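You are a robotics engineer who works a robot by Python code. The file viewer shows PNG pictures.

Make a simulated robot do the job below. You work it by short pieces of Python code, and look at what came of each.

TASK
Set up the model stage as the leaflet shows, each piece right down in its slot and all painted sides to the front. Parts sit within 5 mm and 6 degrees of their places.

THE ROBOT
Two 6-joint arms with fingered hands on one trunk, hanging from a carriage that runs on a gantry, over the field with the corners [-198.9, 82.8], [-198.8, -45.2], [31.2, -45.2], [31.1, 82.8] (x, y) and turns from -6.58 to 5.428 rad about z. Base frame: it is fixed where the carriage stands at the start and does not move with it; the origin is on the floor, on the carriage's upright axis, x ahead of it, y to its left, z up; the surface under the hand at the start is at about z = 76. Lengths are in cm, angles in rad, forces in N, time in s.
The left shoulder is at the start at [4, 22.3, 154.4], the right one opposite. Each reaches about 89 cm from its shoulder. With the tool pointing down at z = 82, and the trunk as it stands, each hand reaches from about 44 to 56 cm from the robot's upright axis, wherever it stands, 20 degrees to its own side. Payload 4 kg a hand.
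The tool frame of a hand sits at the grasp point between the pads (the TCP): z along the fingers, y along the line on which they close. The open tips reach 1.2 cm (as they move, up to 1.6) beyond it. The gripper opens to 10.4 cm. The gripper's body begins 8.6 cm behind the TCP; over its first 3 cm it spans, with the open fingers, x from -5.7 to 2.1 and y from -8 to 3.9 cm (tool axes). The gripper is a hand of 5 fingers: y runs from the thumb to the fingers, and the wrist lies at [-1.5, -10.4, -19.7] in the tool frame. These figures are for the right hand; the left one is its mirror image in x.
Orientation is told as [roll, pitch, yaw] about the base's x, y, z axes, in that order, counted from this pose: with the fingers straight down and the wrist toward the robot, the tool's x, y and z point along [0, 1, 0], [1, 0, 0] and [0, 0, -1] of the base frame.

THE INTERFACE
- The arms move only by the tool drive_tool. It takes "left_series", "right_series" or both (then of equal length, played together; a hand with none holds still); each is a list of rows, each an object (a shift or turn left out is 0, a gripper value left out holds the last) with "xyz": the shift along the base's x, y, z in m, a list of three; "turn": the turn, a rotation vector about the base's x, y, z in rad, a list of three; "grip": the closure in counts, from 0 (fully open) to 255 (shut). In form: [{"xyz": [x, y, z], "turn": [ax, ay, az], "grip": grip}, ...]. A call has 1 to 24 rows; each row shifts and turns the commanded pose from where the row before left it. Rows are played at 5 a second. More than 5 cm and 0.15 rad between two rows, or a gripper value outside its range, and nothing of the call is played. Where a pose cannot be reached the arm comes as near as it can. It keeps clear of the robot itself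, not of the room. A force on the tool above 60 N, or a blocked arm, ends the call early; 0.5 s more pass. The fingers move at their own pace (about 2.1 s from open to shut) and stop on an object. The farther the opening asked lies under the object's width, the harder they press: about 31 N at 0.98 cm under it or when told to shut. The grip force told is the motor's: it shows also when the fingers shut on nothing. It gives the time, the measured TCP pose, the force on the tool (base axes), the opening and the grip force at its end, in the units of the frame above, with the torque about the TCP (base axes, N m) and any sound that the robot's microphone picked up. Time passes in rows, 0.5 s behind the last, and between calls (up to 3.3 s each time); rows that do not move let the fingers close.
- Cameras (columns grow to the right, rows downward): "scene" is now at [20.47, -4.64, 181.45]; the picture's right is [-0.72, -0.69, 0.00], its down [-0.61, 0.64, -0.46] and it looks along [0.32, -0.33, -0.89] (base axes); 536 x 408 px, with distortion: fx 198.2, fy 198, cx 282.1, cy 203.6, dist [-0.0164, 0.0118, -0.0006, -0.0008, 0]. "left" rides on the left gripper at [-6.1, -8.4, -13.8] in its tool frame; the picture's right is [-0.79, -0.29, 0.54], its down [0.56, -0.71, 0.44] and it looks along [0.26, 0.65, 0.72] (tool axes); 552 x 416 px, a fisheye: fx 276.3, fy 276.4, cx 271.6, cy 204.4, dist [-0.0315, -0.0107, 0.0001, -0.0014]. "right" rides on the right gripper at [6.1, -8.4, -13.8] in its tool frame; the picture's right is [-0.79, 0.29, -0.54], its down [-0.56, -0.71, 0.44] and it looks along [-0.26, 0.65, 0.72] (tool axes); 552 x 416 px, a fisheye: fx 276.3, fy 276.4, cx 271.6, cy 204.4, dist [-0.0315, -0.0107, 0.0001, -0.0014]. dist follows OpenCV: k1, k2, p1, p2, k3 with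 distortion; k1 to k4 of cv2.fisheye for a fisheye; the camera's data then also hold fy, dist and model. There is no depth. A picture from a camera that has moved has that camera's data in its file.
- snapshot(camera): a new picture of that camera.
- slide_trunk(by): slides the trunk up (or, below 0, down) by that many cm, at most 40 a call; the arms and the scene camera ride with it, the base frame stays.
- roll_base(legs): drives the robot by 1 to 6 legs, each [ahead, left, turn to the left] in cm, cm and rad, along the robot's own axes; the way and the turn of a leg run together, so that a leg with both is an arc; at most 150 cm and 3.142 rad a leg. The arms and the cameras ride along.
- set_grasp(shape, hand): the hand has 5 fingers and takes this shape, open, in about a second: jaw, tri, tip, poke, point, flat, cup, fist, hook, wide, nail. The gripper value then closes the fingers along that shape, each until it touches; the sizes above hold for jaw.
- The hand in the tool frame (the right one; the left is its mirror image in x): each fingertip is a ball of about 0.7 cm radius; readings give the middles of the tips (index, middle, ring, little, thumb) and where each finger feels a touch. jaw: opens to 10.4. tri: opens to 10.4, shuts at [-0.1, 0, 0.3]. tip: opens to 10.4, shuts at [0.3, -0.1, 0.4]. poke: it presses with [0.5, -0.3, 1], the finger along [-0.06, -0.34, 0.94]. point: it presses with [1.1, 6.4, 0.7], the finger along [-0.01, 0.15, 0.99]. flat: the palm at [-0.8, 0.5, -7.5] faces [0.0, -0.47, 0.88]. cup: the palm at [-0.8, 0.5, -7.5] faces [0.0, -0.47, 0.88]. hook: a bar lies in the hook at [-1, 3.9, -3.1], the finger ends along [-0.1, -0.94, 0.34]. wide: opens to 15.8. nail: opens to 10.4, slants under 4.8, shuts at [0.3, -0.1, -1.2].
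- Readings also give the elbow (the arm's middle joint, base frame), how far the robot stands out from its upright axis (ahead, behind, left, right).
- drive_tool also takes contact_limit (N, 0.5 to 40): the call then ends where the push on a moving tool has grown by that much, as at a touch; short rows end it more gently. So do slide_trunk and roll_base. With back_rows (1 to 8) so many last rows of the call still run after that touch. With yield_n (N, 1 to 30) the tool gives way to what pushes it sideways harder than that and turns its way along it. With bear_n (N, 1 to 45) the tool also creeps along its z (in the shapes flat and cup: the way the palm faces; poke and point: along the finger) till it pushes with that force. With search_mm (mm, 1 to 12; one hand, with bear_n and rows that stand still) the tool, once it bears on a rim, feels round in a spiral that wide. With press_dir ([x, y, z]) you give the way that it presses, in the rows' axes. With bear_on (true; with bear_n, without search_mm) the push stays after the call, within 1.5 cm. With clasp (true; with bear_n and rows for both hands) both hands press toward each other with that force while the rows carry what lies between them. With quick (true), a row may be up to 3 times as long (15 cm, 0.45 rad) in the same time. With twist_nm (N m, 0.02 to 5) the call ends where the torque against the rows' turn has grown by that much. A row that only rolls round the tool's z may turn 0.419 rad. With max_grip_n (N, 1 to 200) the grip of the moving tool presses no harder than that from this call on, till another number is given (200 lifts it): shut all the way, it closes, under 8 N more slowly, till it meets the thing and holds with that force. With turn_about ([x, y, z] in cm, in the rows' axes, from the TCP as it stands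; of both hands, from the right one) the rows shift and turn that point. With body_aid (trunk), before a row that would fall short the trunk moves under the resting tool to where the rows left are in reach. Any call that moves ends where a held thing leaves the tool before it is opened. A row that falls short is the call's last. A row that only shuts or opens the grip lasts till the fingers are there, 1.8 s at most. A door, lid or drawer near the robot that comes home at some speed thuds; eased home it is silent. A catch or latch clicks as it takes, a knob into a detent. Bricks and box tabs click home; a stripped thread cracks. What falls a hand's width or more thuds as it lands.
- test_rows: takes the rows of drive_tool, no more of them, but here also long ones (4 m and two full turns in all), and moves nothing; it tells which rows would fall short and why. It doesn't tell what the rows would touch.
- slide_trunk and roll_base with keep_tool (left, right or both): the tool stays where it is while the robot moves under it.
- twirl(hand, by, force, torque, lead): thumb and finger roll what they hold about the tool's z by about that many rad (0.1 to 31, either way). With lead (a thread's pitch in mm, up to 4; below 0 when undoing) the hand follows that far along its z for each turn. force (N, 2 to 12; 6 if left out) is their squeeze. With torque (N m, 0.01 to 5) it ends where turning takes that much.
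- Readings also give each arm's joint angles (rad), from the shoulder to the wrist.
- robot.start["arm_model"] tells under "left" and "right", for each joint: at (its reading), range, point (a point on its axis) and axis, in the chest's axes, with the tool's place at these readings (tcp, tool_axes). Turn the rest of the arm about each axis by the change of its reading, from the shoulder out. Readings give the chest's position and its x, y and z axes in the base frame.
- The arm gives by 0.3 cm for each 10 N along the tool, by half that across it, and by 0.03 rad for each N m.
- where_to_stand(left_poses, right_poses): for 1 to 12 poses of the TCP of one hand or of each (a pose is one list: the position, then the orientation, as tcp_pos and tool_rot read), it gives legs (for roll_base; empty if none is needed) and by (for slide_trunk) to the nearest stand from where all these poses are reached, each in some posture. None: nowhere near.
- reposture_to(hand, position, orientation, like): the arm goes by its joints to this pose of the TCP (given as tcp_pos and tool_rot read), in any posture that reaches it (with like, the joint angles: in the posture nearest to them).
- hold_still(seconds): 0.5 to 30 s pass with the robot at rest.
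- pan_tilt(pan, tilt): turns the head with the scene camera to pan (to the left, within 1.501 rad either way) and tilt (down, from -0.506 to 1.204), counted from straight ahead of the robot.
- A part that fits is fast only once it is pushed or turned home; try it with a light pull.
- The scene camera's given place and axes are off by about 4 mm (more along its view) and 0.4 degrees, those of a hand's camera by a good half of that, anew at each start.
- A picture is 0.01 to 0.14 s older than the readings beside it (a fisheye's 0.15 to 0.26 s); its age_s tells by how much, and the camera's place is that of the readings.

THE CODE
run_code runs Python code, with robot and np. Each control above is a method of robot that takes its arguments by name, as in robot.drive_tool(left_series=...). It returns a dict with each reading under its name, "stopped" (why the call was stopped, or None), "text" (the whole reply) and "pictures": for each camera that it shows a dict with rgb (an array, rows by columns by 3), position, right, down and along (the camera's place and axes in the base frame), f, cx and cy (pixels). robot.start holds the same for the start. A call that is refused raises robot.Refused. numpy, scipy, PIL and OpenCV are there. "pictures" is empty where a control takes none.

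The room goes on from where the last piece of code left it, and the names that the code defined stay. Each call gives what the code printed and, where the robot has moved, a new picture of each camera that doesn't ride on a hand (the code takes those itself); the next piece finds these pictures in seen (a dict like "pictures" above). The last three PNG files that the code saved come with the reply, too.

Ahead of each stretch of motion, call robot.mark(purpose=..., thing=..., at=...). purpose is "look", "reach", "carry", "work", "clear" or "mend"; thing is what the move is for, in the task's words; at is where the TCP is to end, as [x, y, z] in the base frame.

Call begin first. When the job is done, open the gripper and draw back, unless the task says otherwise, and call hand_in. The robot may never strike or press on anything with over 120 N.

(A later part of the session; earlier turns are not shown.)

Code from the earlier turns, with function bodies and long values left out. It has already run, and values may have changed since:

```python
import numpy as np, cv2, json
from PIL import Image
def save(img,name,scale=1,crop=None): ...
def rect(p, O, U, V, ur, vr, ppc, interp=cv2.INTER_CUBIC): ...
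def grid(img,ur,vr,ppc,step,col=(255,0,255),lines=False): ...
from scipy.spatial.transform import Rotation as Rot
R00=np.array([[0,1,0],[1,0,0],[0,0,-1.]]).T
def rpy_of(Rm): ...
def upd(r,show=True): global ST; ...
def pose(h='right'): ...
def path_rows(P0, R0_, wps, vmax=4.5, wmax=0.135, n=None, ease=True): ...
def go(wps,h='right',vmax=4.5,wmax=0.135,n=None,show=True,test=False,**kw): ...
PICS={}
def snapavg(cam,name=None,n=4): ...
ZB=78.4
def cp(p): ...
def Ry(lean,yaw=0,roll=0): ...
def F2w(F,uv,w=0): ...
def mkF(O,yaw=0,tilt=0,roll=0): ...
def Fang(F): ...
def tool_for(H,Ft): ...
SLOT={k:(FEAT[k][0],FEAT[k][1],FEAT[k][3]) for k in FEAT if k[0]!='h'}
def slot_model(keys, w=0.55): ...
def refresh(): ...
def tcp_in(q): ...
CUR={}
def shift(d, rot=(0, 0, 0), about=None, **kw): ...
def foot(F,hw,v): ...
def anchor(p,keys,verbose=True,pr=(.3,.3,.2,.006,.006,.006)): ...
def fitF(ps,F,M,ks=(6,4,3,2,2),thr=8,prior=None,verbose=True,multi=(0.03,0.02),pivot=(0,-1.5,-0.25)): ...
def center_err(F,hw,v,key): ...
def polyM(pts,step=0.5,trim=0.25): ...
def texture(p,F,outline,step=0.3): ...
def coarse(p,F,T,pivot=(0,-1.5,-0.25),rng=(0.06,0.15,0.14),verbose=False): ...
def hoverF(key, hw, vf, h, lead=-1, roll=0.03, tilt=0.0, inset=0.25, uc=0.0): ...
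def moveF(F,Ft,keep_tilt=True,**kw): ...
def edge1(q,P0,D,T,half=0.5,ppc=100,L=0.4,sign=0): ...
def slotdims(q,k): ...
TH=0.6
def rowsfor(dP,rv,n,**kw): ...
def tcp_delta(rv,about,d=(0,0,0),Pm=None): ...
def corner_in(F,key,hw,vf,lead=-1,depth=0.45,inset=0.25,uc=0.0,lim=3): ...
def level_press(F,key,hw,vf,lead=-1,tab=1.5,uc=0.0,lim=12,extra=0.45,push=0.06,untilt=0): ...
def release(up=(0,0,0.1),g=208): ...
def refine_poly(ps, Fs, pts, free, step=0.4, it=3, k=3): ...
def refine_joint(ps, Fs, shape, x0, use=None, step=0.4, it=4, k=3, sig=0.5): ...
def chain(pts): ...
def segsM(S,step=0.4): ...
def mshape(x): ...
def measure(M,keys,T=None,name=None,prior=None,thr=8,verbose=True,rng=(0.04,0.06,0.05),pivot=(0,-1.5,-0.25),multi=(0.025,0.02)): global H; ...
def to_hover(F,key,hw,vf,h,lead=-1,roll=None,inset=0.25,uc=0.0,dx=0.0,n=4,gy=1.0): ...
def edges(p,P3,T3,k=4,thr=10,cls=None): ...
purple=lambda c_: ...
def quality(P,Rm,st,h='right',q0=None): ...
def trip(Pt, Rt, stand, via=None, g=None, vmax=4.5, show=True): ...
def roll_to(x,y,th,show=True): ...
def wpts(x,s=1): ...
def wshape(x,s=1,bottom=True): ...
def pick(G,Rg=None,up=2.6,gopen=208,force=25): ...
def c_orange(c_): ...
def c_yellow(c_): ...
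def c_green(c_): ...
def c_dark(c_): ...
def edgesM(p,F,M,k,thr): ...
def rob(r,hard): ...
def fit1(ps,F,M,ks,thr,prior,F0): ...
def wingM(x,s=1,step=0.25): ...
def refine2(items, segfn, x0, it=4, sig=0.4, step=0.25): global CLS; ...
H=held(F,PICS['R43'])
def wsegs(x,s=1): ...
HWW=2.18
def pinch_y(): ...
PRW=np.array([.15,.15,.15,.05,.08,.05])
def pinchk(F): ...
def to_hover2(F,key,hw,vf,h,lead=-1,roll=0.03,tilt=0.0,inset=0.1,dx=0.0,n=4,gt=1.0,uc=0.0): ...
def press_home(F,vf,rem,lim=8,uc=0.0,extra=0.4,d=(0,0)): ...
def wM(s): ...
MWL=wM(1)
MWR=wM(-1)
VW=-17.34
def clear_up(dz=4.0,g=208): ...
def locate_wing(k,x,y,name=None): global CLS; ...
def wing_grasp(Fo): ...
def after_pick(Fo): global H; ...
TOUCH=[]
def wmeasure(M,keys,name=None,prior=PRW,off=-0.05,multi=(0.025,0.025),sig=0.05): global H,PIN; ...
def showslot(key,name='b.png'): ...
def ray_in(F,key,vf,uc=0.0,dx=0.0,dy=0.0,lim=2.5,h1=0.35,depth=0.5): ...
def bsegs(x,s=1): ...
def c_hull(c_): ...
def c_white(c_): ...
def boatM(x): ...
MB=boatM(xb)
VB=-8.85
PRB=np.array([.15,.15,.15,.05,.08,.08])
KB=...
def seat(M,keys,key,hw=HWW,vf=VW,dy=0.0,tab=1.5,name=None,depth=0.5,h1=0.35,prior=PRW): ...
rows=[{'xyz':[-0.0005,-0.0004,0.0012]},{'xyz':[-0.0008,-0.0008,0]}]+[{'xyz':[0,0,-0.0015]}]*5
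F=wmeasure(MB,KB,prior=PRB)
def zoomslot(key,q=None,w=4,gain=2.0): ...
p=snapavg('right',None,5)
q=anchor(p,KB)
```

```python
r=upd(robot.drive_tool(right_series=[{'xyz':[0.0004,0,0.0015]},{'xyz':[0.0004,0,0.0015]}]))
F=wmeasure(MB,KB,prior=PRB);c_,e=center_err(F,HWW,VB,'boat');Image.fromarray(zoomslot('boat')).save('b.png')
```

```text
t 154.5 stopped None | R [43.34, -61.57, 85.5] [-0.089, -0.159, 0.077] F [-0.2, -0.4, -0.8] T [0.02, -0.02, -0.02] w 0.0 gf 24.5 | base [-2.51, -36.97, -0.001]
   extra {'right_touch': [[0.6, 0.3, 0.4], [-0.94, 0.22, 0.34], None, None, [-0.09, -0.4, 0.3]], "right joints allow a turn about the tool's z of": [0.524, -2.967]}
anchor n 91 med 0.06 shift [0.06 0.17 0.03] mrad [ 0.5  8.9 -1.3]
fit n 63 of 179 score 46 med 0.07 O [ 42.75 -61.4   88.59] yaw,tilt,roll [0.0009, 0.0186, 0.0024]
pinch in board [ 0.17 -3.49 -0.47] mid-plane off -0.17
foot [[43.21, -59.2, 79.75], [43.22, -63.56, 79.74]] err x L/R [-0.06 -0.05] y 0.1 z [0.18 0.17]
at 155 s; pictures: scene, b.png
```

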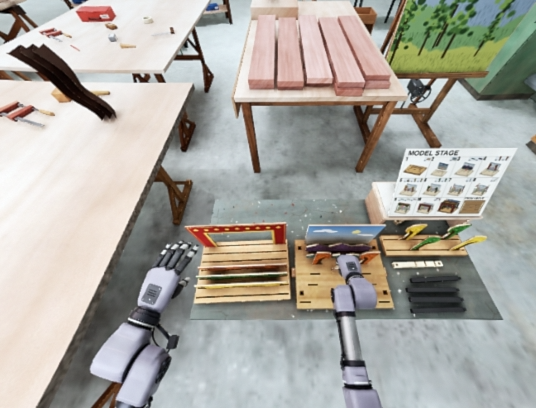

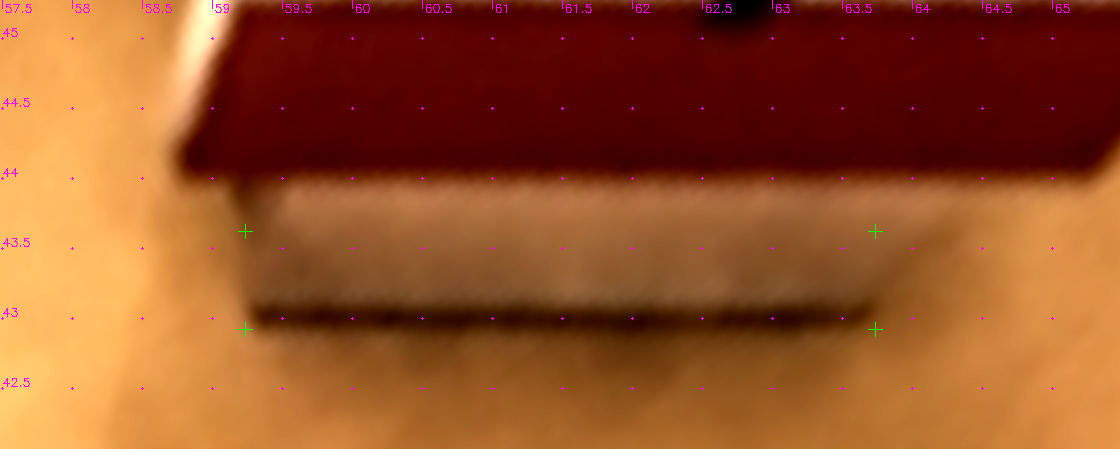

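```python
rows=[{'xyz':[0.0003,-0.0004,0]},{'xyz':[0.0001,-0.0004,-0.0005]}]+[{'xyz':[0,0,-0.0015]}]*5
r=upd(robot.drive_tool(right_series=rows,contact_limit=5))
F=wmeasure(MB,KB,prior=PRB);c_,e=center_err(F,HWW,VB,'boat');Image.fromarray(zoomslot('boat')).save('b.png')
```

```text
t 156.2 stopped None | R [43.06, -61.5, 84.64] [-0.089, -0.159, 0.077] F [0.3, 0.0, 0.1] T [0.05, 0.03, -0.04] w 0.0 gf 25.1 | base [-2.51, -36.97, -0.001]
   extra {'right_touch': [[0.62, 0.16, 0.44], [-0.92, 0.17, 0.4], None, None, [0.0, -0.31, 0.31]], "right joints allow a turn about the tool's z of": [0.524, -2.967]}
anchor n 90 med 0.05 shift [0.12 0.06 0.26] mrad [-0.3  6.4 -0.6]
fit n 58 of 179 score 50 med 0.07 O [ 42.57 -61.44  88.21] yaw,tilt,roll [0.0133, 0.0323, 0.0084]
pinch in board [ 0.15 -3.76 -0.4 ] mid-plane off -0.1
foot [[43.13, -59.18, 79.4], [43.19, -63.54, 79.36]] err x L/R [-0.14 -0.08] y 0.13 z [-0.17 -0.21]
at 156 s; pictures: scene, b.png
```

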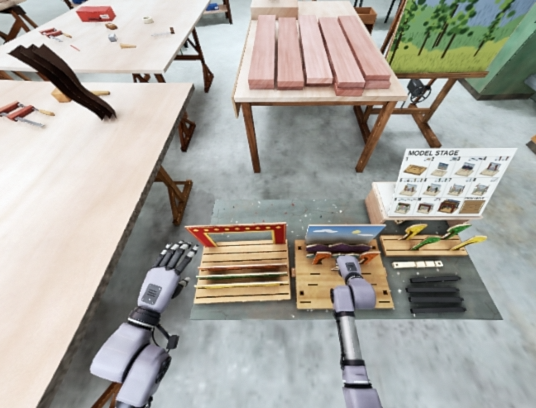

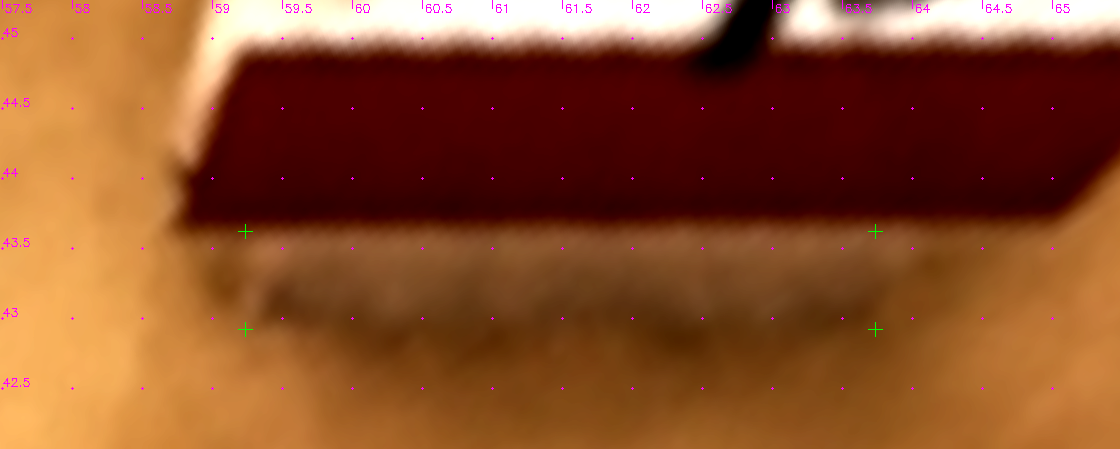

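```python
rows=rowsfor([0.12,0,-0.4],[0,0,0],2)+rowsfor([0,0,-1.2],[0,0,0],6)
r=upd(robot.drive_tool(right_series=rows,contact_limit=9))
F=wmeasure(MB,KB,prior=PRB);c_,e=center_err(F,HWW,VB,'boat');showslot('boat')
```

```text
t 158.4 stopped stopped in row 8 (right hand): the force on the tool changed by as much as was asked; the commanded pose now lies on the row's line, as far along as the tool got | R [43.46, -61.64, 83.76] [-0.094, -0.158, 0.083] F [-1.0, 0.4, 1.1] T [0.04, 0.04, 0.0] w 0.0 gf 24.8 | base [-2.5, -36.97, -0.001]
   extra {'right_touch': [[0.61, 0.19, 0.45], [-0.99, 0.15, 0.27], None, None, [0.09, -0.44, 0.28]], "right joints allow a turn about the tool's z of": [0.698, -2.967], 'stopped in row 8 (right hand)': "the force on the tool changed by as much as was asked; the commanded pose now lies on the row's line, as far along as the tool got"}
anchor n 87 med 0.09 shift [0.07 0.11 0.18] mrad [ 1.1  5.4 -3.3]
fit n 60 of 179 score 45 med 0.07 O [ 43.   -61.48  87.03] yaw,tilt,roll [0.0111, -0.0106, 0.002]
pinch in board [ 0.18 -3.49 -0.4 ] mid-plane off -0.1
foot [[43.18, -59.28, 78.19], [43.23, -63.64, 78.18]] err x L/R [-0.09 -0.04] y 0.03 z [-1.38 -1.39]
at 158 s; pictures: scene, b.png
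```

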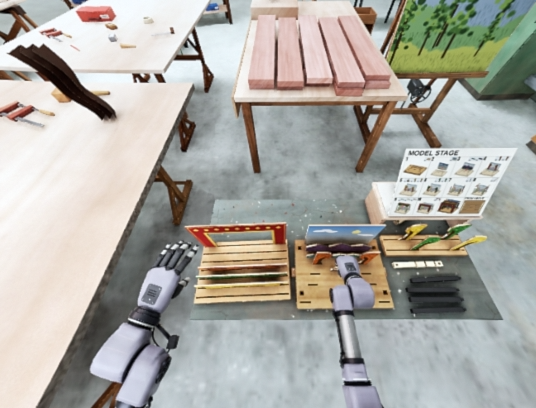

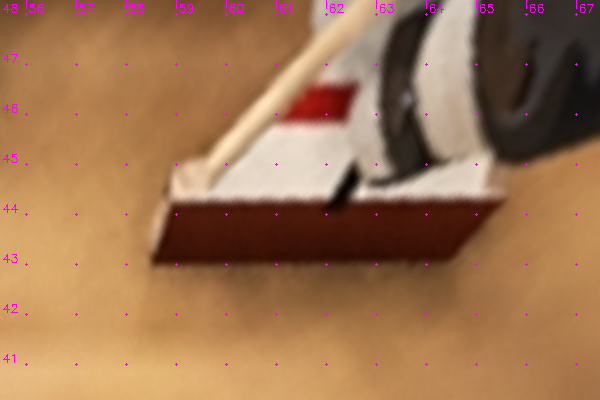

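```python
robot.mark(purpose='clear',thing='boat',at=[43.3,-61.6,89])
clear_up(4.6)
robot.mark(purpose='reach',thing='right yellow tree',at=[58.5,-96.9,92.9])
P,Rm=pose();RW=Ry(0.14,0.07)
trip([58.1,-96.9,98.5],RW,(1,-44.5,0),via=[(P+[0,-1,8],),([44.5,-68,99.5],RW),([50,-84,99.5],)],g=208)
Fo=locate_wing('yR',58.3,-97.0,'R54');save(PICS['R54']['rgb'],'a.png',2)
```

```text
t 162.6 stopped None | R [54.32, -89.51, 98.48] [0.002, -0.139, 0.07] F [-0.5, -0.7, 0.0] T [0.01, -0.01, -0.03] w 2.03 gf 0.0 | base [-2.51, -36.97, -0.001]
   extra {"right joints allow a turn about the tool's z of": [2.443, -0.873]}
t 163.9 stopped None | R [58.17, -96.86, 98.41] [0.0, -0.139, 0.07] F [0.3, -0.4, 0.2] T [0.0, -0.02, 0.0] w 2.03 gf 0.2 | base [1.03, -44.43, 0.003]
fit n 73 of 93 score 57 med 0.09 O [ 58.45 -97.25  94.82] yaw,tilt,roll [0.0013, -0.0184, 0.0038]
at 164 s; pictures: scene, a.png
```

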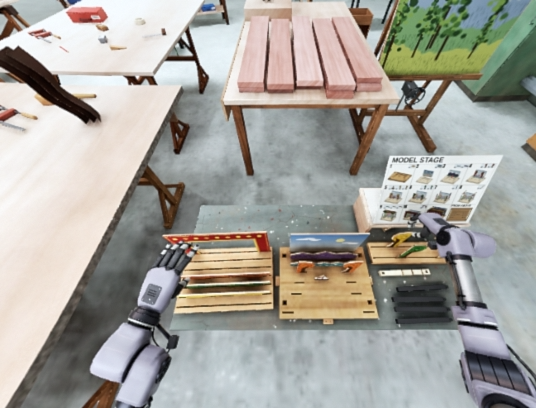

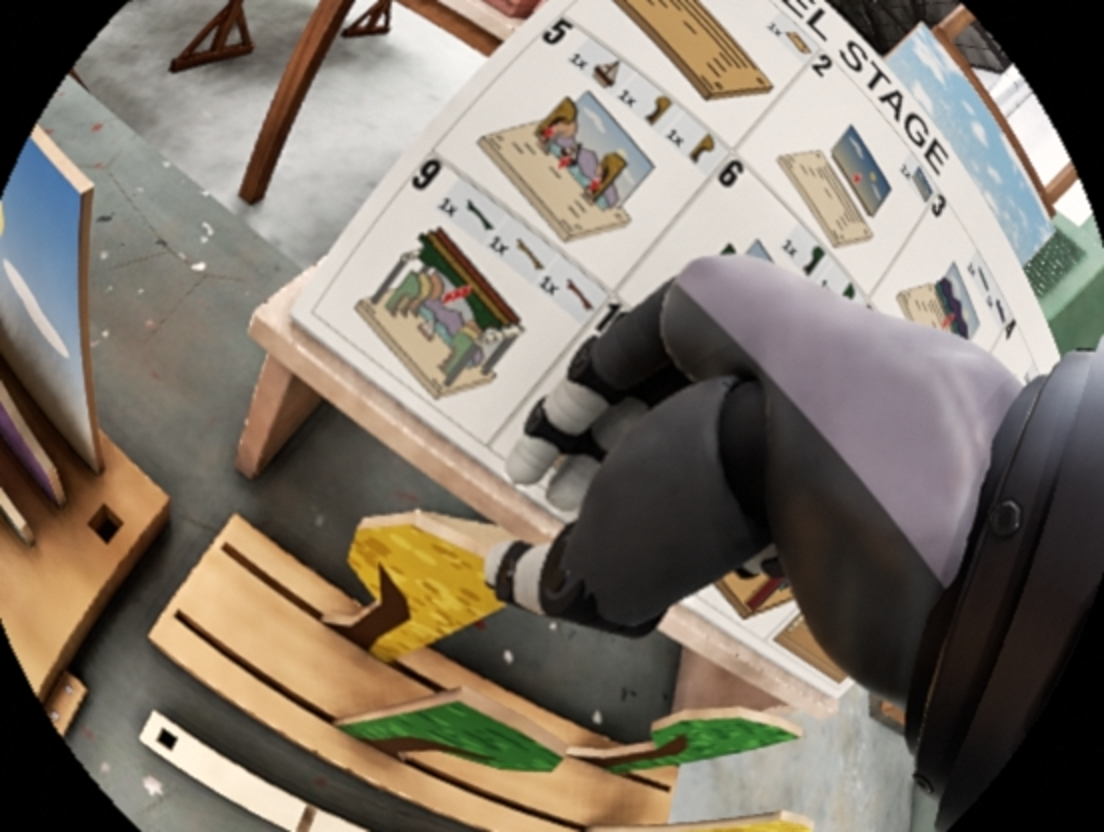

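```python
r=pick(wing_grasp(Fo))
if not r['stopped']:
    after_pick(Fo);TOUCH.clear()
    robot.mark(purpose='carry',thing='right yellow tree',at=[41.8,-74.4,93.9])
    P,Rm=pose()
    go([(P+[0,0,3],),(P+[-0.5,2.5,5.5],),(P+[-3,6.5,6],),([46,-88,99],)],vmax=3)
    F=wmeasure(MWR,None,prior=np.array([.2,.2,.2,.05,.08,.08]))
    P,Rm=tool_for(H,hoverF('yR',HWW,VW,0.7,roll=0.035,inset=0.1));print(P,rpy_of(Rm))
    wp=[([41.5,-83,98],Rm),(P+[-0.3,-1.5,1.2],Rm),(P,Rm)];go(wp,test=True,vmax=3.5)
    go(wp,vmax=3.5)
    KR=['gR','yL','gL','hFR','pR']
    F=wmeasure(MWR,KR,'R55');c_,e=center_err(F,HWW,VW,'yR');showslot('yR')
```

```text
t 166.0 stopped None | R [58.8, -97.03, 92.87] [0.002, -0.139, 0.07] F [0.1, -0.9, -0.2] T [0.02, 0.01, -0.01] w 2.03 gf 0.1 | base [1.05, -44.46, 0.003]
   extra {"right joints allow a turn about the tool's z of": [2.094, -0.524]}
t 167.7 stopped None | R [58.77, -97.05, 92.87] [0.002, -0.139, 0.07] F [-0.1, 0.3, -0.5] T [0.01, 0.02, -0.03] w 0.02 gf 24.6 | base [1.05, -44.46, 0.003]
   extra {'left_mean force': [-0.07, -0.12, 0.05], 'right_mean force': [0.0, -0.09, 0.34], 'right_touch': [[0.58, 0.19, 0.42], [-1.02, 0.17, 0.22], None, None, [0.07, -0.32, 0.35]], "right joints allow a turn about the tool's z of": [2.094, -0.524]}
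t 170.0 stopped None | R [45.81, -87.93, 99.05] [-0.002, -0.139, 0.07] F [0.4, -0.6, -0.6] T [-0.01, -0.02, 0.01] w 0.02 gf 25.2 | base [1.05, -44.46, 0.003]
   extra {'right_touch': [[0.61, 0.27, 0.32], [-0.96, 0.1, 0.29], None, None, [-0.04, -0.44, 0.29]], "right joints allow a turn about the tool's z of": [2.269, -1.92]}
fit n 184 of 223 score 123 med 0.17 O [ 45.46 -87.99 100.7 ] yaw,tilt,roll [0.0032, -0.0105, -0.025]
pinch in board [ 0.01 -1.96 -0.29] mid-plane off 0.01
[ 41.84 -73.84  96.03] [-0.01 -0.15  0.07]
6 every row is in reach
right fingertips at the last pose, as now bent (base frame): [[42.6, -73.2, 95.7], [42.7, -74.8, 95.8], [40.7, -76.6, 102.4], [40.5, -78.2, 102.8], [41.1, -73.9, 95.7]]
t 171.7 stopped None | R [42.02, -74.0, 96.1] [-0.01, -0.145, 0.07] F [0.1, -0.8, -0.9] T [0.01, 0.01, -0.01] w 0.02 gf 25.2 | base [1.05, -44.47, 0.003]
   extra {'right_touch': [[0.55, 0.17, 0.33], [-0.96, 0.14, 0.27], None, None, [-0.04, -0.39, 0.31]], "right joints allow a turn about the tool's z of": [0.873, -1.92]}
anchor n 75 med 0.08 shift [-0.15 -0.22  0.15] mrad [ 5.2 -0.5 -0.2]
fit n 180 of 223 score 133 med 0.16 O [ 41.44 -74.08  97.81] yaw,tilt,roll [0.0059, 0.0003, -0.0286]
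pinch in board [ 0.15 -1.9  -0.37] mid-plane off -0.07
foot [[41.74, -72.4, 80.41], [41.76, -76.75, 80.53]] err x L/R [-0.04 -0.01] y -0.19 z [0.84 0.97]
at 172 s; pictures: scene, b.png
```

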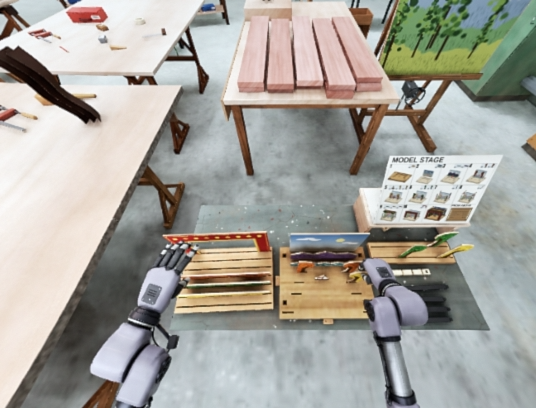

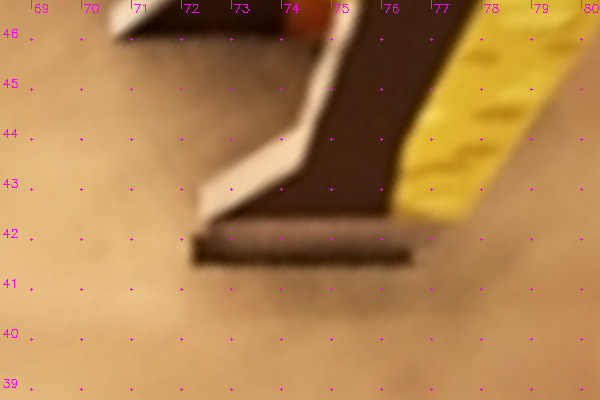

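```python
robot.mark(purpose='work',thing='right yellow tree into its slot',at=[41.8,-74.4,93.9])
ok=seat(MWR,KR,'yR');print(ok)
if not ok: Image.fromarray(zoomslot('yR')).save('a.png')
```

```text
t 173.3 stopped stopped in row 5 (right hand): the force on the tool changed by as much as was asked; the commanded pose now lies on the row's line, as far along as the tool got | R [41.88, -73.74, 95.53] [-0.008, -0.145, 0.061] F [-1.1, -1.2, 0.9] T [0.02, 0.03, -0.02] w 0.02 gf 25.0 | base [1.05, -44.46, 0.003]
   extra {'right_touch': [[0.59, 0.26, 0.39], [-1.03, 0.1, 0.36], None, None, [0.01, -0.4, 0.32]], "right joints allow a turn about the tool's z of": [0.873, -1.92], 'stopped in row 5 (right hand)': "the force on the tool changed by as much as was asked; the commanded pose now lies on the row's line, as far along as the tool got"}
anchor n 75 med 0.09 shift [-0.01 -0.09  0.08] mrad [ 5.2 -1.6 -0.1]
fit n 181 of 223 score 133 med 0.18 O [ 41.45 -73.67  97.2 ] yaw,tilt,roll [-0.005, -0.0024, -0.029]
pinch in board [ 0.15 -1.97 -0.4 ] mid-plane off -0.1
foot [[41.72, -71.98, 79.79], [41.7, -76.34, 79.92]] err x L/R [-0.06 -0.08] y 0.22 z [0.23 0.35]
NOT IN
False
at 173 s; pictures: scene, b.png, a.png
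```

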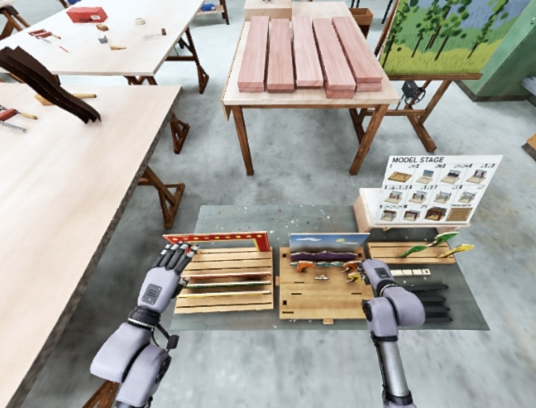

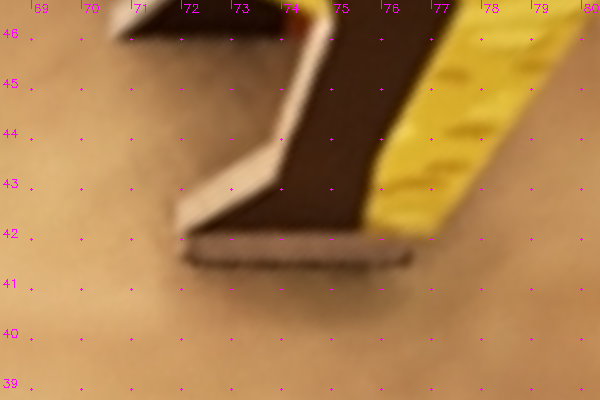

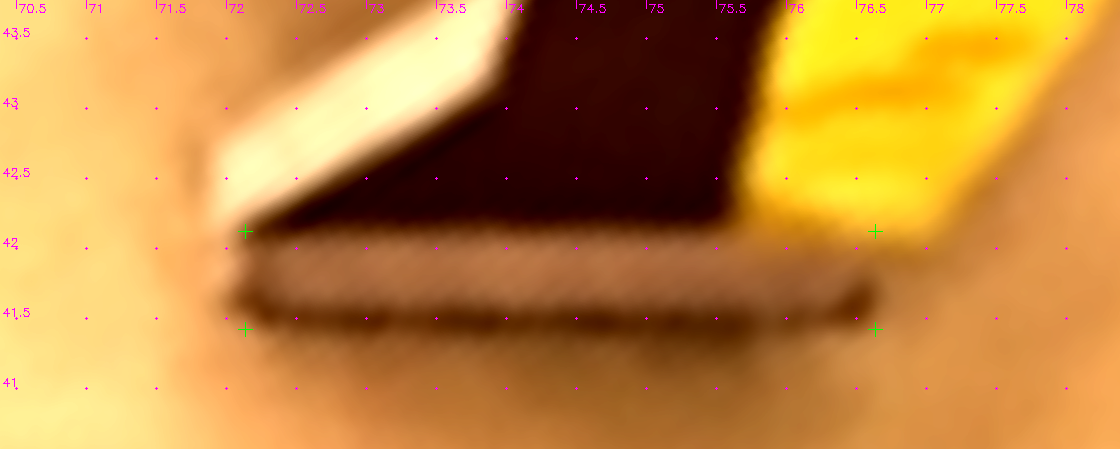

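```python
rows=[{'xyz':[0.0001,-0.0009,0.0012]},{'xyz':[0.0002,-0.001,0]}]+[{'xyz':[0,0,-0.0015]}]*5
r=upd(robot.drive_tool(right_series=rows,contact_limit=3.5))
F=wmeasure(MWR,KR);c_,e=center_err(F,HWW,VW,'yR');Image.fromarray(zoomslot('yR')).save('a.png')
if c_[2]<ZB-0.15:
    press_home(F,VW,1.5-(ZB-c_[2]),d=(0,0.0))
    F=wmeasure(MWR,KR);c_,e=center_err(F,HWW,VW,'yR');showslot('yR')
```

```text
t 174.9 stopped None | R [41.97, -73.89, 94.92] [-0.008, -0.147, 0.061] F [0.7, 0.5, -0.4] T [0.0, -0.01, 0.01] w 0.01 gf 25.3 | base [1.05, -44.46, 0.003]
   extra {'right_touch': [[0.58, 0.23, 0.47], [-1.03, 0.11, 0.36], None, None, [-0.09, -0.41, 0.35]], "right joints allow a turn about the tool's z of": [0.873, -1.92]}
anchor n 73 med 0.09 shift [-0.11 -0.05  0.25] mrad [ 7.3 -0.8  1. ]
fit n 184 of 223 score 127 med 0.19 O [ 41.42 -73.84  96.68] yaw,tilt,roll [-0.0028, 0.0004, -0.036]
pinch in board [ 0.09 -1.94 -0.41] mid-plane off -0.11
foot [[41.73, -72.28, 79.27], [41.72, -76.64, 79.43]] err x L/R [-0.04 -0.06] y -0.07 z [-0.3  -0.14]
t 177.5 stopped stopped in row 10 (right hand): the force on the tool changed by as much as was asked; the commanded pose now lies on the row's line, as far along as the tool got | R [41.95, -74.42, 93.93] [0.028, -0.149, 0.058] F [-0.4, 0.3, 1.9] T [-0.01, 0.0, 0.0] w 0.01 gf 25.0 | base [1.05, -44.46, 0.003]
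   extra {'right_touch': [[0.6, 0.24, 0.45], [-1.02, 0.15, 0.31], None, None, [-0.13, -0.35, 0.26]], "right joints allow a turn about the tool's z of": [1.222, -2.094], 'stopped in row 10 (right hand)': "the force on the tool changed by as much as was asked; the commanded pose now lies on the row's line, as far along as the tool got"}
anchor n 73 med 0.07 shift [-0.03 -0.13  0.04] mrad [ 5.7 -0.9  0.4]
fit n 183 of 223 score 130 med 0.16 O [ 41.47 -74.48  95.47] yaw,tilt,roll [0.009, -0.0011, 0.0035]
pinch in board [ 0.16 -1.85 -0.44] mid-plane off -0.14
foot [[41.74, -72.23, 78.14], [41.78, -76.59, 78.12]] err x L/R [-0.04  0.  ] y -0.03 z [-1.43 -1.44]
at 178 s; pictures: scene, a.png, b.png
```

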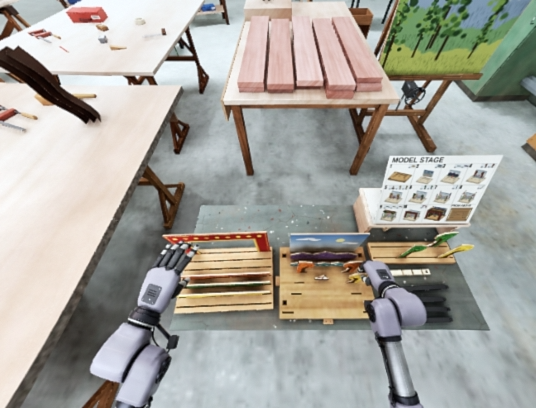

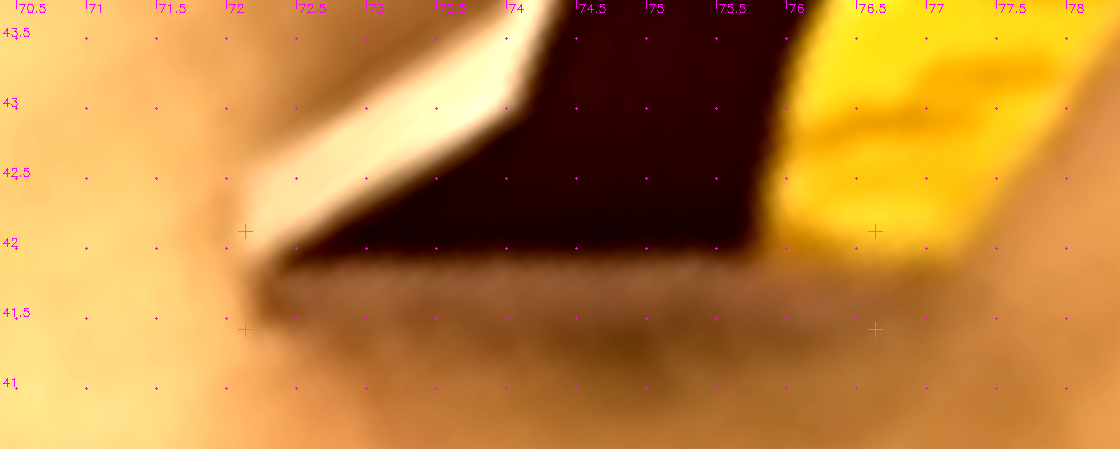

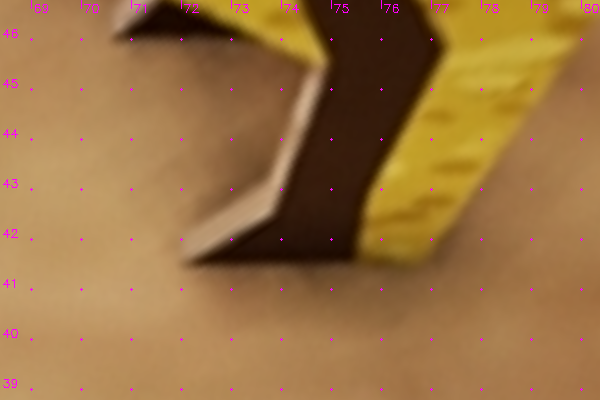

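```python
xs=[4,7,10,13,16,19]
for k,P in (('yL',[53.3,-119.9,92.9]),('gR',[58.6,-116.0,92.9])):
  for rl in (0,-0.15,-0.3):
    print(k,rl,[round(float(min(quality(np.array(P)+[0,0,dz],Ry(0.14,0.07,rl),[x,-44.7,143.4,0],q0=[0.3,0.8,0,1.0,0.9,-0.8,-0.4])[0] for dz in(0,6))),1) for x in xs])
print(robot.where_to_stand(right_poses=[[53.3,-119.9,92.9,0,-0.14,0.07],[53.3,-119.9,99,0,-0.14,0.07]])['text'])
```

```text
yL 0 [-4.3, -3.2, -2.1, -1.2, -0.4, 0.6]
yL -0.15 [-2.5, -1.3, -0.2, 0.9, 1.2, 1.4]
yL -0.3 [-0.9, 0.7, 1.2, 1.3, 0.8, 0.5]
gR 0 [-4.1, -2.7, -1.5, -0.3, 0.9, 1.2]
gR -0.15 [-2.4, -1.0, 0.6, 1.2, 1.5, 1.3]
gR -0.3 [-0.9, 0.8, 1.3, 1.6, 1.3, 0.7]
legs: [[22.43, -0.47, 0.0], [0.0, 0.0, -0.262]]
by: -30.0
at 178 s; pictures: scene
```

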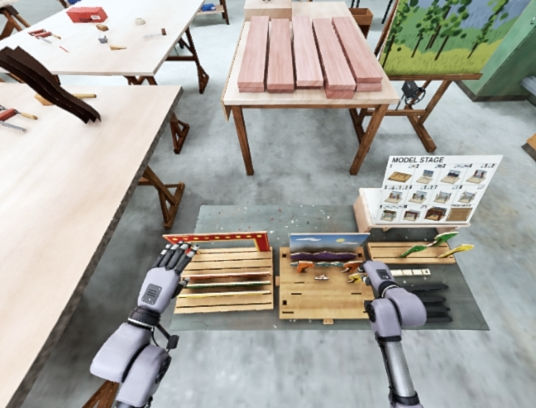

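```python
def Rw(roll=0,lean=0.14,yaw=0.07,yaw0=0.0):
    return Rot.from_euler('z',yaw0).as_matrix()@Rot.from_euler('x',roll).as_matrix()@Rot.from_euler('z',yaw).as_matrix()@Rot.from_euler('y',-lean).as_matrix()@R00
robot.mark(purpose='clear',thing='right yellow tree',at=[42,-74.4,98])
clear_up()
P,Rm=pose();RF=Rw(-0.2)
wp=[([44,-84,99.5],),([44.5,-100,99.5],RF),([40,-119.7,98.5],RF)]
t=robot.test_rows(right_series=path_rows(P,Rm,wp))['text'];print(t)
if 'fall short' not in t:
    robot.mark(purpose='reach',thing='left yellow tree',at=[53.3,-119.9,92.9])
    trip([53.0,-119.7,98.5],RF,(14,-44.6,0),via=wp[:2],g=208)
    Fo=locate_wing('yL',53.1,-119.9,'R56');save(PICS['R56']['rgb'],'a.png',2)
```

```text
every row is in reach
right fingertips at the last pose, as now bent (base frame): [[41.7, -118.9, 98.1], [41.8, -120.5, 98.4], [38.8, -121.2, 104.4], [38.6, -122.7, 105.2], [38.3, -119.9, 97.9]]
t 181.8 stopped None | R [40.28, -119.67, 98.55] [-0.2, -0.124, 0.096] F [-0.4, -0.8, 0.3] T [0.01, -0.01, 0.01] w 1.88 gf 0.1 | base [1.05, -44.46, 0.003]
   extra {"right joints allow a turn about the tool's z of": [0.0, -0.524]}
t 183.3 stopped None | R [52.83, -119.76, 98.48] [-0.204, -0.123, 0.094] F [0.4, 0.4, 0.3] T [-0.01, 0.03, 0.01] w 1.88 gf 0.1 | base [13.79, -44.66, 0.001]
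fit n 179 of 200 score 150 med 0.09 O [  53.15 -119.78   94.43] yaw,tilt,roll [0.0035, -0.0171, -0.002]
at 183 s; pictures: scene, a.png
```

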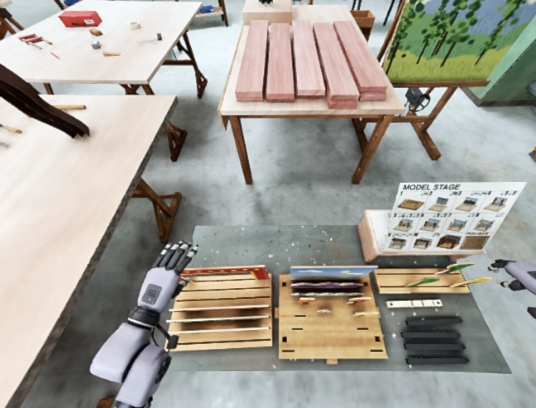

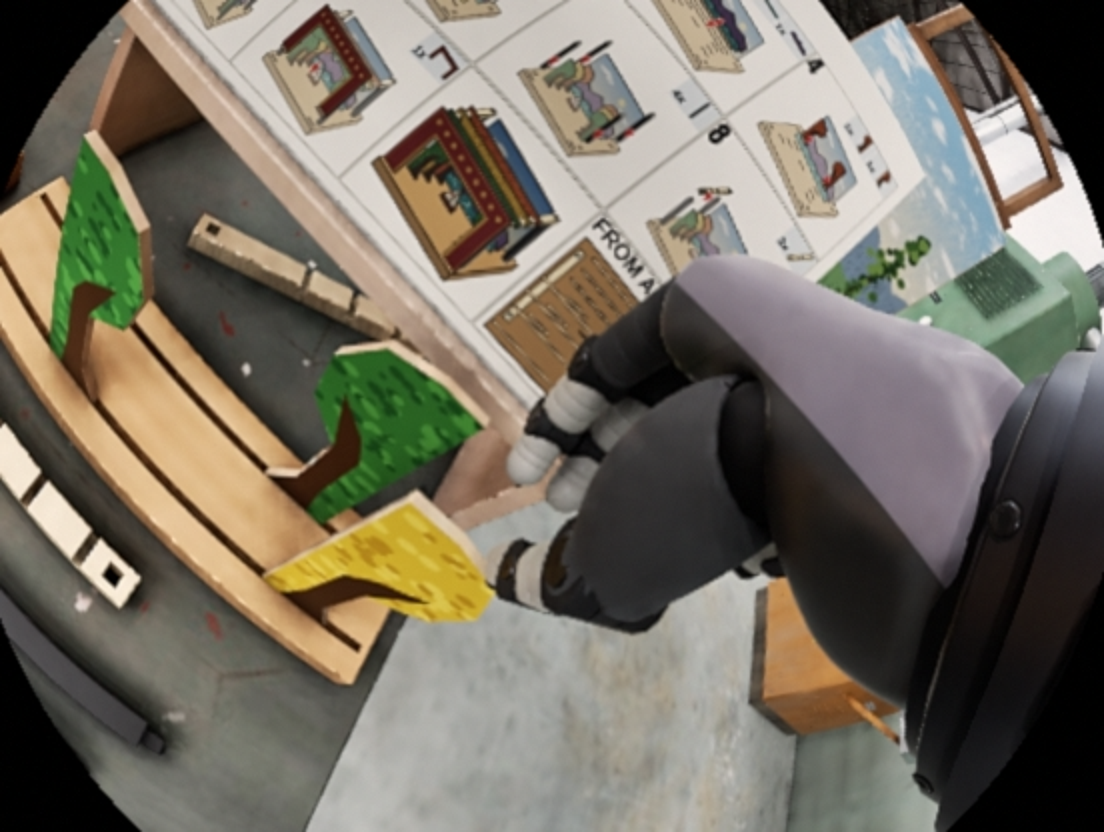

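```python
def after_pick(Fo):
    global H
    P,Rm=pose();C=F2w(Fo,(0,0),0)[0];O=np.array([P[0]-0.27,C[1],C[2]]);H=(Rm.T@(O-P),Rm.T@mkF([0,0,0])[1]);TOUCH.clear()
G=wing_grasp(Fo)+[0,0.07,0]
r=pick(G)
if not r['stopped']:
    after_pick(Fo)
    robot.mark(purpose='carry',thing='left yellow tree',at=[41.8,-51.6,93.9])
    P,Rm=pose()
    go([(P+[0,0,3],),(P+[0,1.5,6.5],)],vmax=2.5)
    roll_to(-4,-24,0)
    F=wmeasure(MWL,None,prior=np.array([.2,.2,.2,.05,.08,.08]))
    P,Rm=tool_for(H,hoverF('yL',HWW,VW,0.6,roll=0.04,inset=0.12));print(P,rpy_of(Rm))
    wp=[([38,-80,99],),([38,-60,98.5],Rm),(P+[-1.0,-1,1.2],Rm),(P,Rm)]
    t=robot.test_rows(right_series=path_rows(*pose(),wp,vmax=4))['text'];print(t)
    if 'fall short' not in t:
        go(wp,vmax=4)
        KL=['gL','gR','hBL','hFL','pL']
        F=wmeasure(MWL,KL,'R57');c_,e=center_err(F,HWW,VW,'yL');showslot('yL');save(CUR['p']['rgb'],'a.png',2)
```

```text
t 185.7 stopped None | R [53.36, -119.47, 92.79] [-0.204, -0.123, 0.094] F [0.3, 0.0, -0.1] T [0.02, -0.01, 0.02] w 1.88 gf 0.1 | base [14.03, -44.42, -0.004]
   extra {"right joints allow a turn about the tool's z of": [0.0, -0.175]}
t 187.2 stopped None | R [53.31, -119.46, 92.74] [-0.202, -0.121, 0.094] F [0.0, -0.8, -0.3] T [-0.02, 0.0, 0.03] w 0.02 gf 25.4 | base [14.03, -44.43, -0.004]
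   extra {'left_mean force': [-0.12, -0.13, -0.13], 'right_mean force': [-0.45, 0.08, 0.35], 'right_touch': [[0.74, 0.51, 0.25], [-1.03, 0.34, 0.26], None, None, [-0.08, -0.08, 0.45]], "right joints allow a turn about the tool's z of": [0.0, -0.175]}
t 188.5 stopped None | R [53.46, -118.13, 99.22] [-0.202, -0.123, 0.094] F [0.4, 0.9, -0.6] T [-0.01, 0.01, -0.04] w 0.02 gf 25.2 | base [14.03, -44.42, -0.004]
   extra {'right_touch': [[0.65, 0.67, 0.34], [-1.02, 0.38, 0.37], None, None, [-0.12, -0.1, 0.44]], "right joints allow a turn about the tool's z of": [0.0, -0.698]}
t 190.7 stopped None | R [35.67, -97.45, 99.26] [-0.202, -0.123, 0.098] F [-0.2, 0.1, 0.4] T [0.02, -0.03, 0.01] w 0.02 gf 25.1 | base [-3.65, -24.39, 0.001]
   extra {'right_touch': [[0.75, 0.56, 0.27], [-1.02, 0.34, 0.34], None, None, [-0.17, -0.09, 0.39]]}
fit n 165 of 223 score 133 med 0.09 O [ 35.53 -97.67 100.98] yaw,tilt,roll [-0.0161, -0.0165, 0.0062]
pinch in board [-0.01 -2.   -0.42] mid-plane off -0.12
[ 41.66 -50.88  95.86] [-0.25 -0.13  0.12]
every row is in reach
right fingertips at the last pose, as now bent (base frame): [[42.7, -50.3, 95.5], [42.6, -51.9, 95.9], [40.5, -52.1, 102.9], [40.2, -53.5, 103.7], [41.1, -51.2, 95.6]]
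t 194.1 stopped None | R [41.55, -50.78, 95.93] [-0.247, -0.132, 0.124] F [-0.5, 0.2, -0.4] T [0.03, -0.04, -0.02] w 0.02 gf 25.0 | base [-3.69, -24.36, 0.001]
   extra {'right_touch': [[0.73, 0.54, 0.36], [-1.03, 0.41, 0.29], None, None, [-0.1, -0.11, 0.42]], "right joints allow a turn about the tool's z of": [0.175, -1.745]}
anchor n 88 med 0.13 shift [-0.05  0.14  0.04] mrad [-2.5  2.4 -2.4]
fit n 182 of 223 score 148 med 0.1 O [ 41.33 -50.86  97.69] yaw,tilt,roll [0.0058, 0.0251, -0.0409]
pinch in board [-0.06 -2.03 -0.32] mid-plane off -0.02
foot [[42.06, -49.38, 80.28], [42.08, -53.74, 80.46]] err x L/R [0.27 0.29] y 0.03 z [0.71 0.89]
at 194 s; pictures: scene, b.png, a.png
```

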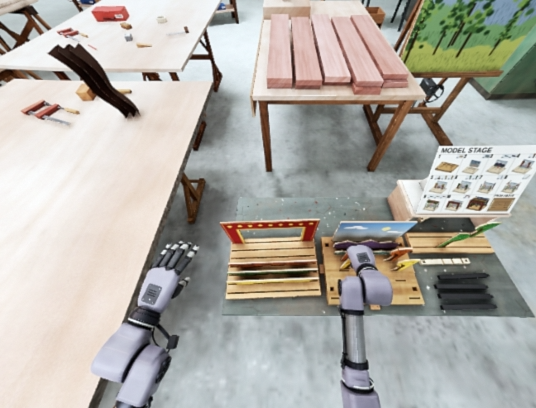

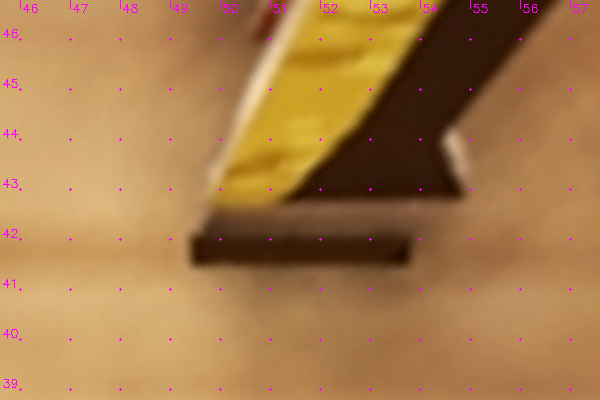

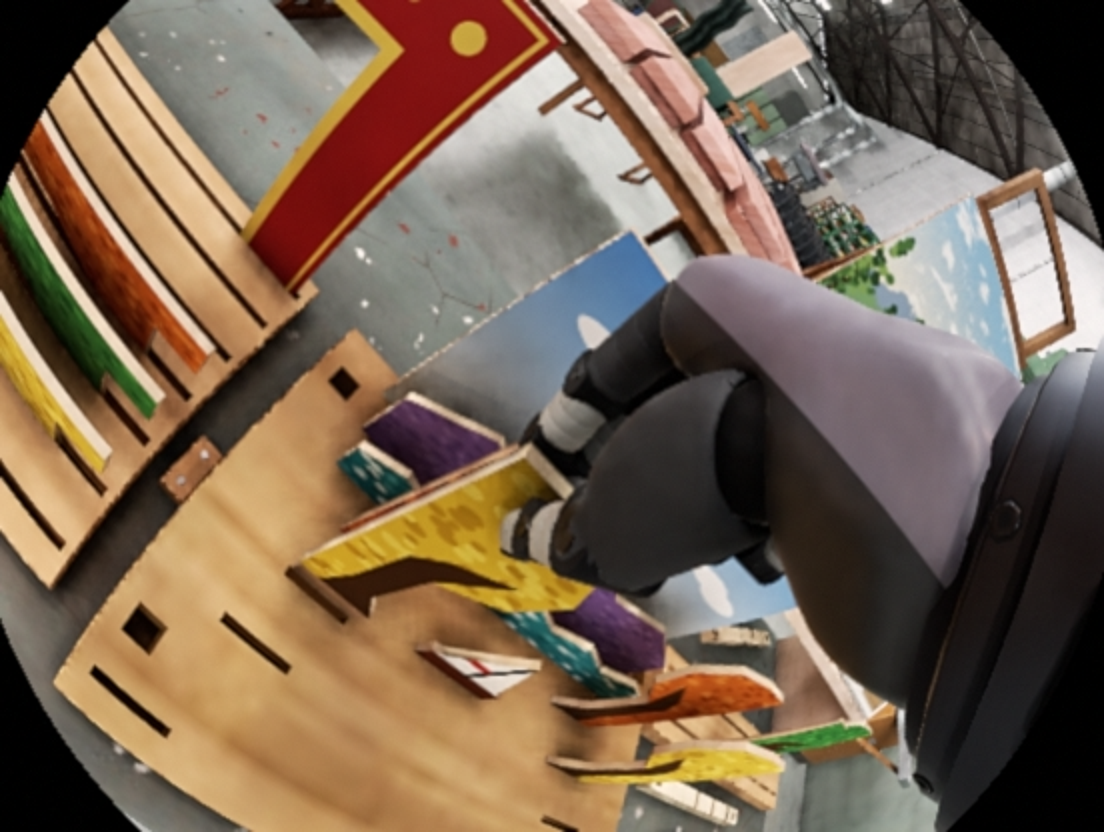

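```python
def seat2(M,keys,key,hw=HWW,vf=VW,tab=1.5,inset=0.08,prior=PRW,bias=(0,0)):
    F=CUR['F'];s_=SLOT[key]
    def err(F):
        c_=F2w(F,(0,vf),-TH/2)[0];return c_,np.array([s_[0]+bias[0]-c_[0],s_[1]+bias[1]-inset-c_[1]]),foot(F,hw,vf)[:,2].min()-ZB
    c_,e,h=err(F)
    if abs(e).max()>0.12 and h>0.45 or abs(Fang(F)[0])>0.02:
        rv=np.array([0,0,-Fang(F)[0]])
        upd(robot.drive_tool(right_series=rowsfor(tcp_delta(rv,c_,[e[0],e[1],min(0,0.38-h)]),rv,3)))
        F=wmeasure(M,keys,prior=prior);center_err(F,hw,vf,key);c_,e,h=err(F)
    h1=min(h,0.3);rv=np.array([0,0,-Fang(F)[0]*0.7])
    rows=rowsfor(tcp_delta(rv,c_,[e[0],e[1],h1-h]),rv,2)+rowsfor([0,0.04,-(h1+0.5)],[0,0,0],5)
    upd(robot.drive_tool(right_series=rows,contact_limit=3.5))
    F=wmeasure(M,keys,prior=prior);c_,_=center_err(F,hw,vf,key)
    if c_[2]>ZB-0.15: Image.fromarray(zoomslot(key)).save('a.png');print('NOT IN');return False
    press_home(F,vf,tab-(ZB-c_[2]))
    F=wmeasure(M,keys,prior=prior);c_,_=center_err(F,hw,vf,key);showslot(key)
    return abs(c_[2]-(ZB-tab))<0.25
robot.mark(purpose='work',thing='left yellow tree into its slot',at=[41.8,-51.6,93.9])
print(seat2(MWL,KL,'yL',bias=(-0.02,0)))
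```

```text
t 195.4 stopped None | R [41.4, -51.09, 95.63] [-0.249, -0.132, 0.115] F [0.0, 1.2, -0.3] T [0.01, -0.04, 0.01] w 0.02 gf 25.2 | base [-3.69, -24.36, 0.001]
   extra {'right_touch': [[0.72, 0.53, 0.32], [-1.11, 0.27, 0.34], None, None, [-0.08, -0.25, 0.37]], "right joints allow a turn about the tool's z of": [0.175, -1.745]}
anchor n 93 med 0.13 shift [-0.04  0.09 -0.02] mrad [-3.8  2.1 -1.3]
fit n 179 of 223 score 147 med 0.09 O [ 41.16 -51.1   97.34] yaw,tilt,roll [-0.0109, 0.0234, -0.0382]
pinch in board [ 0.08 -2.02 -0.26] mid-plane off 0.04
foot [[41.88, -49.59, 79.93], [41.83, -53.95, 80.1]] err x L/R [0.09 0.04] y -0.18 z [0.37 0.53]
t 197.2 stopped stopped in row 6 (right hand): the force on the tool changed by as much as was asked; the commanded pose now lies on the row's line, as far along as the tool got | R [41.32, -50.96, 95.32] [-0.251, -0.132, 0.121] F [-0.2, -0.3, 0.4] T [0.01, 0.02, -0.01] w 0.02 gf 24.9 | base [-3.69, -24.36, 0.001]
   extra {'right_touch': [[0.75, 0.49, 0.35], [-1.08, 0.35, 0.32], None, None, [-0.03, -0.2, 0.4]], "right joints allow a turn about the tool's z of": [0.175, -1.745], 'stopped in row 6 (right hand)': "the force on the tool changed by as much as was asked; the commanded pose now lies on the row's line, as far along as the tool got"}
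anchor n 92 med 0.13 shift [-0.01  0.04  0.13] mrad [-3.1 -0.1 -1.8]
fit n 183 of 223 score 152 med 0.08 O [ 41.01 -50.97  97.09] yaw,tilt,roll [-0.0217, 0.0699, -0.0494]
pinch in board [ 0.06 -1.96 -0.33] mid-plane off -0.03
foot [[42.55, -49.68, 79.73], [42.44, -54.03, 79.94]] err x L/R [0.76 0.65] y -0.27 z [0.16 0.37]
NOT IN
False
at 197 s; pictures: scene, a.png
```

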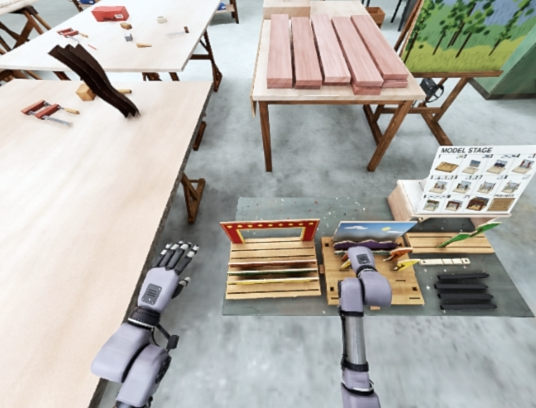

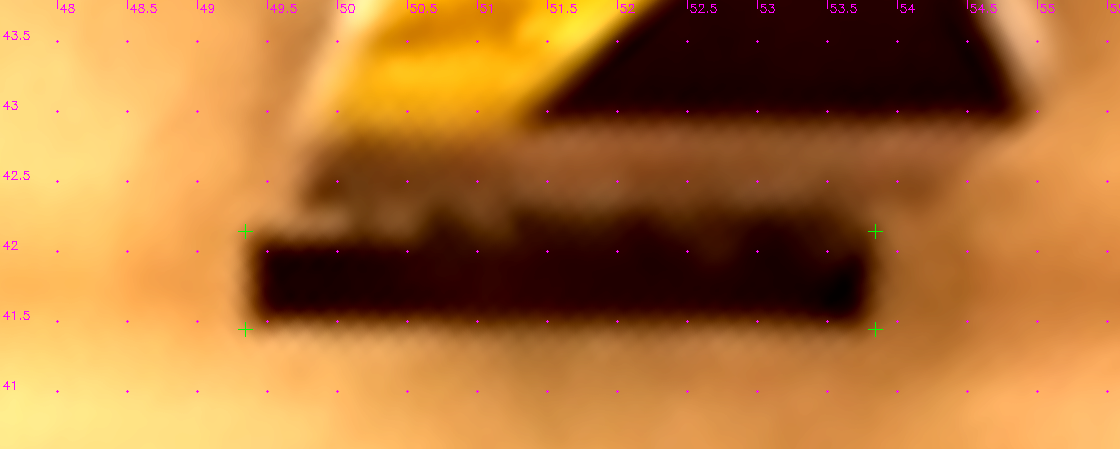

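```python
r=upd(robot.drive_tool(right_series=[{'xyz':[0,0,0.0015]},{'xyz':[0,0,0.0015]},{}]))
F=wmeasure(MWL,KL);c_,e=center_err(F,HWW,VW,'yL');Image.fromarray(zoomslot('yL')).save('a.png')
```

```text
t 198.0 stopped None | R [41.16, -50.96, 95.54] [-0.251, -0.132, 0.121] F [-0.6, 0.2, 0.1] T [-0.03, -0.03, 0.02] w 0.02 gf 25.4 | base [-3.69, -24.36, 0.001]
   extra {'right_touch': [[0.67, 0.51, 0.31], [-1.01, 0.3, 0.36], None, None, [-0.14, -0.24, 0.39]], "right joints allow a turn about the tool's z of": [0.175, -1.745]}
anchor n 93 med 0.15 shift [0.02 0.1  0.03] mrad [-2.9  1.7 -2.8]
fit n 183 of 223 score 147 med 0.12 O [ 40.89 -50.93  97.41] yaw,tilt,roll [-0.0141, 0.0692, -0.0512]
pinch in board [ 0.1  -2.17 -0.26] mid-plane off 0.04
foot [[42.41, -49.65, 80.04], [42.33, -54.01, 80.26]] err x L/R [0.62 0.54] y -0.24 z [0.47 0.69]
at 198 s; pictures: scene, a.png
```

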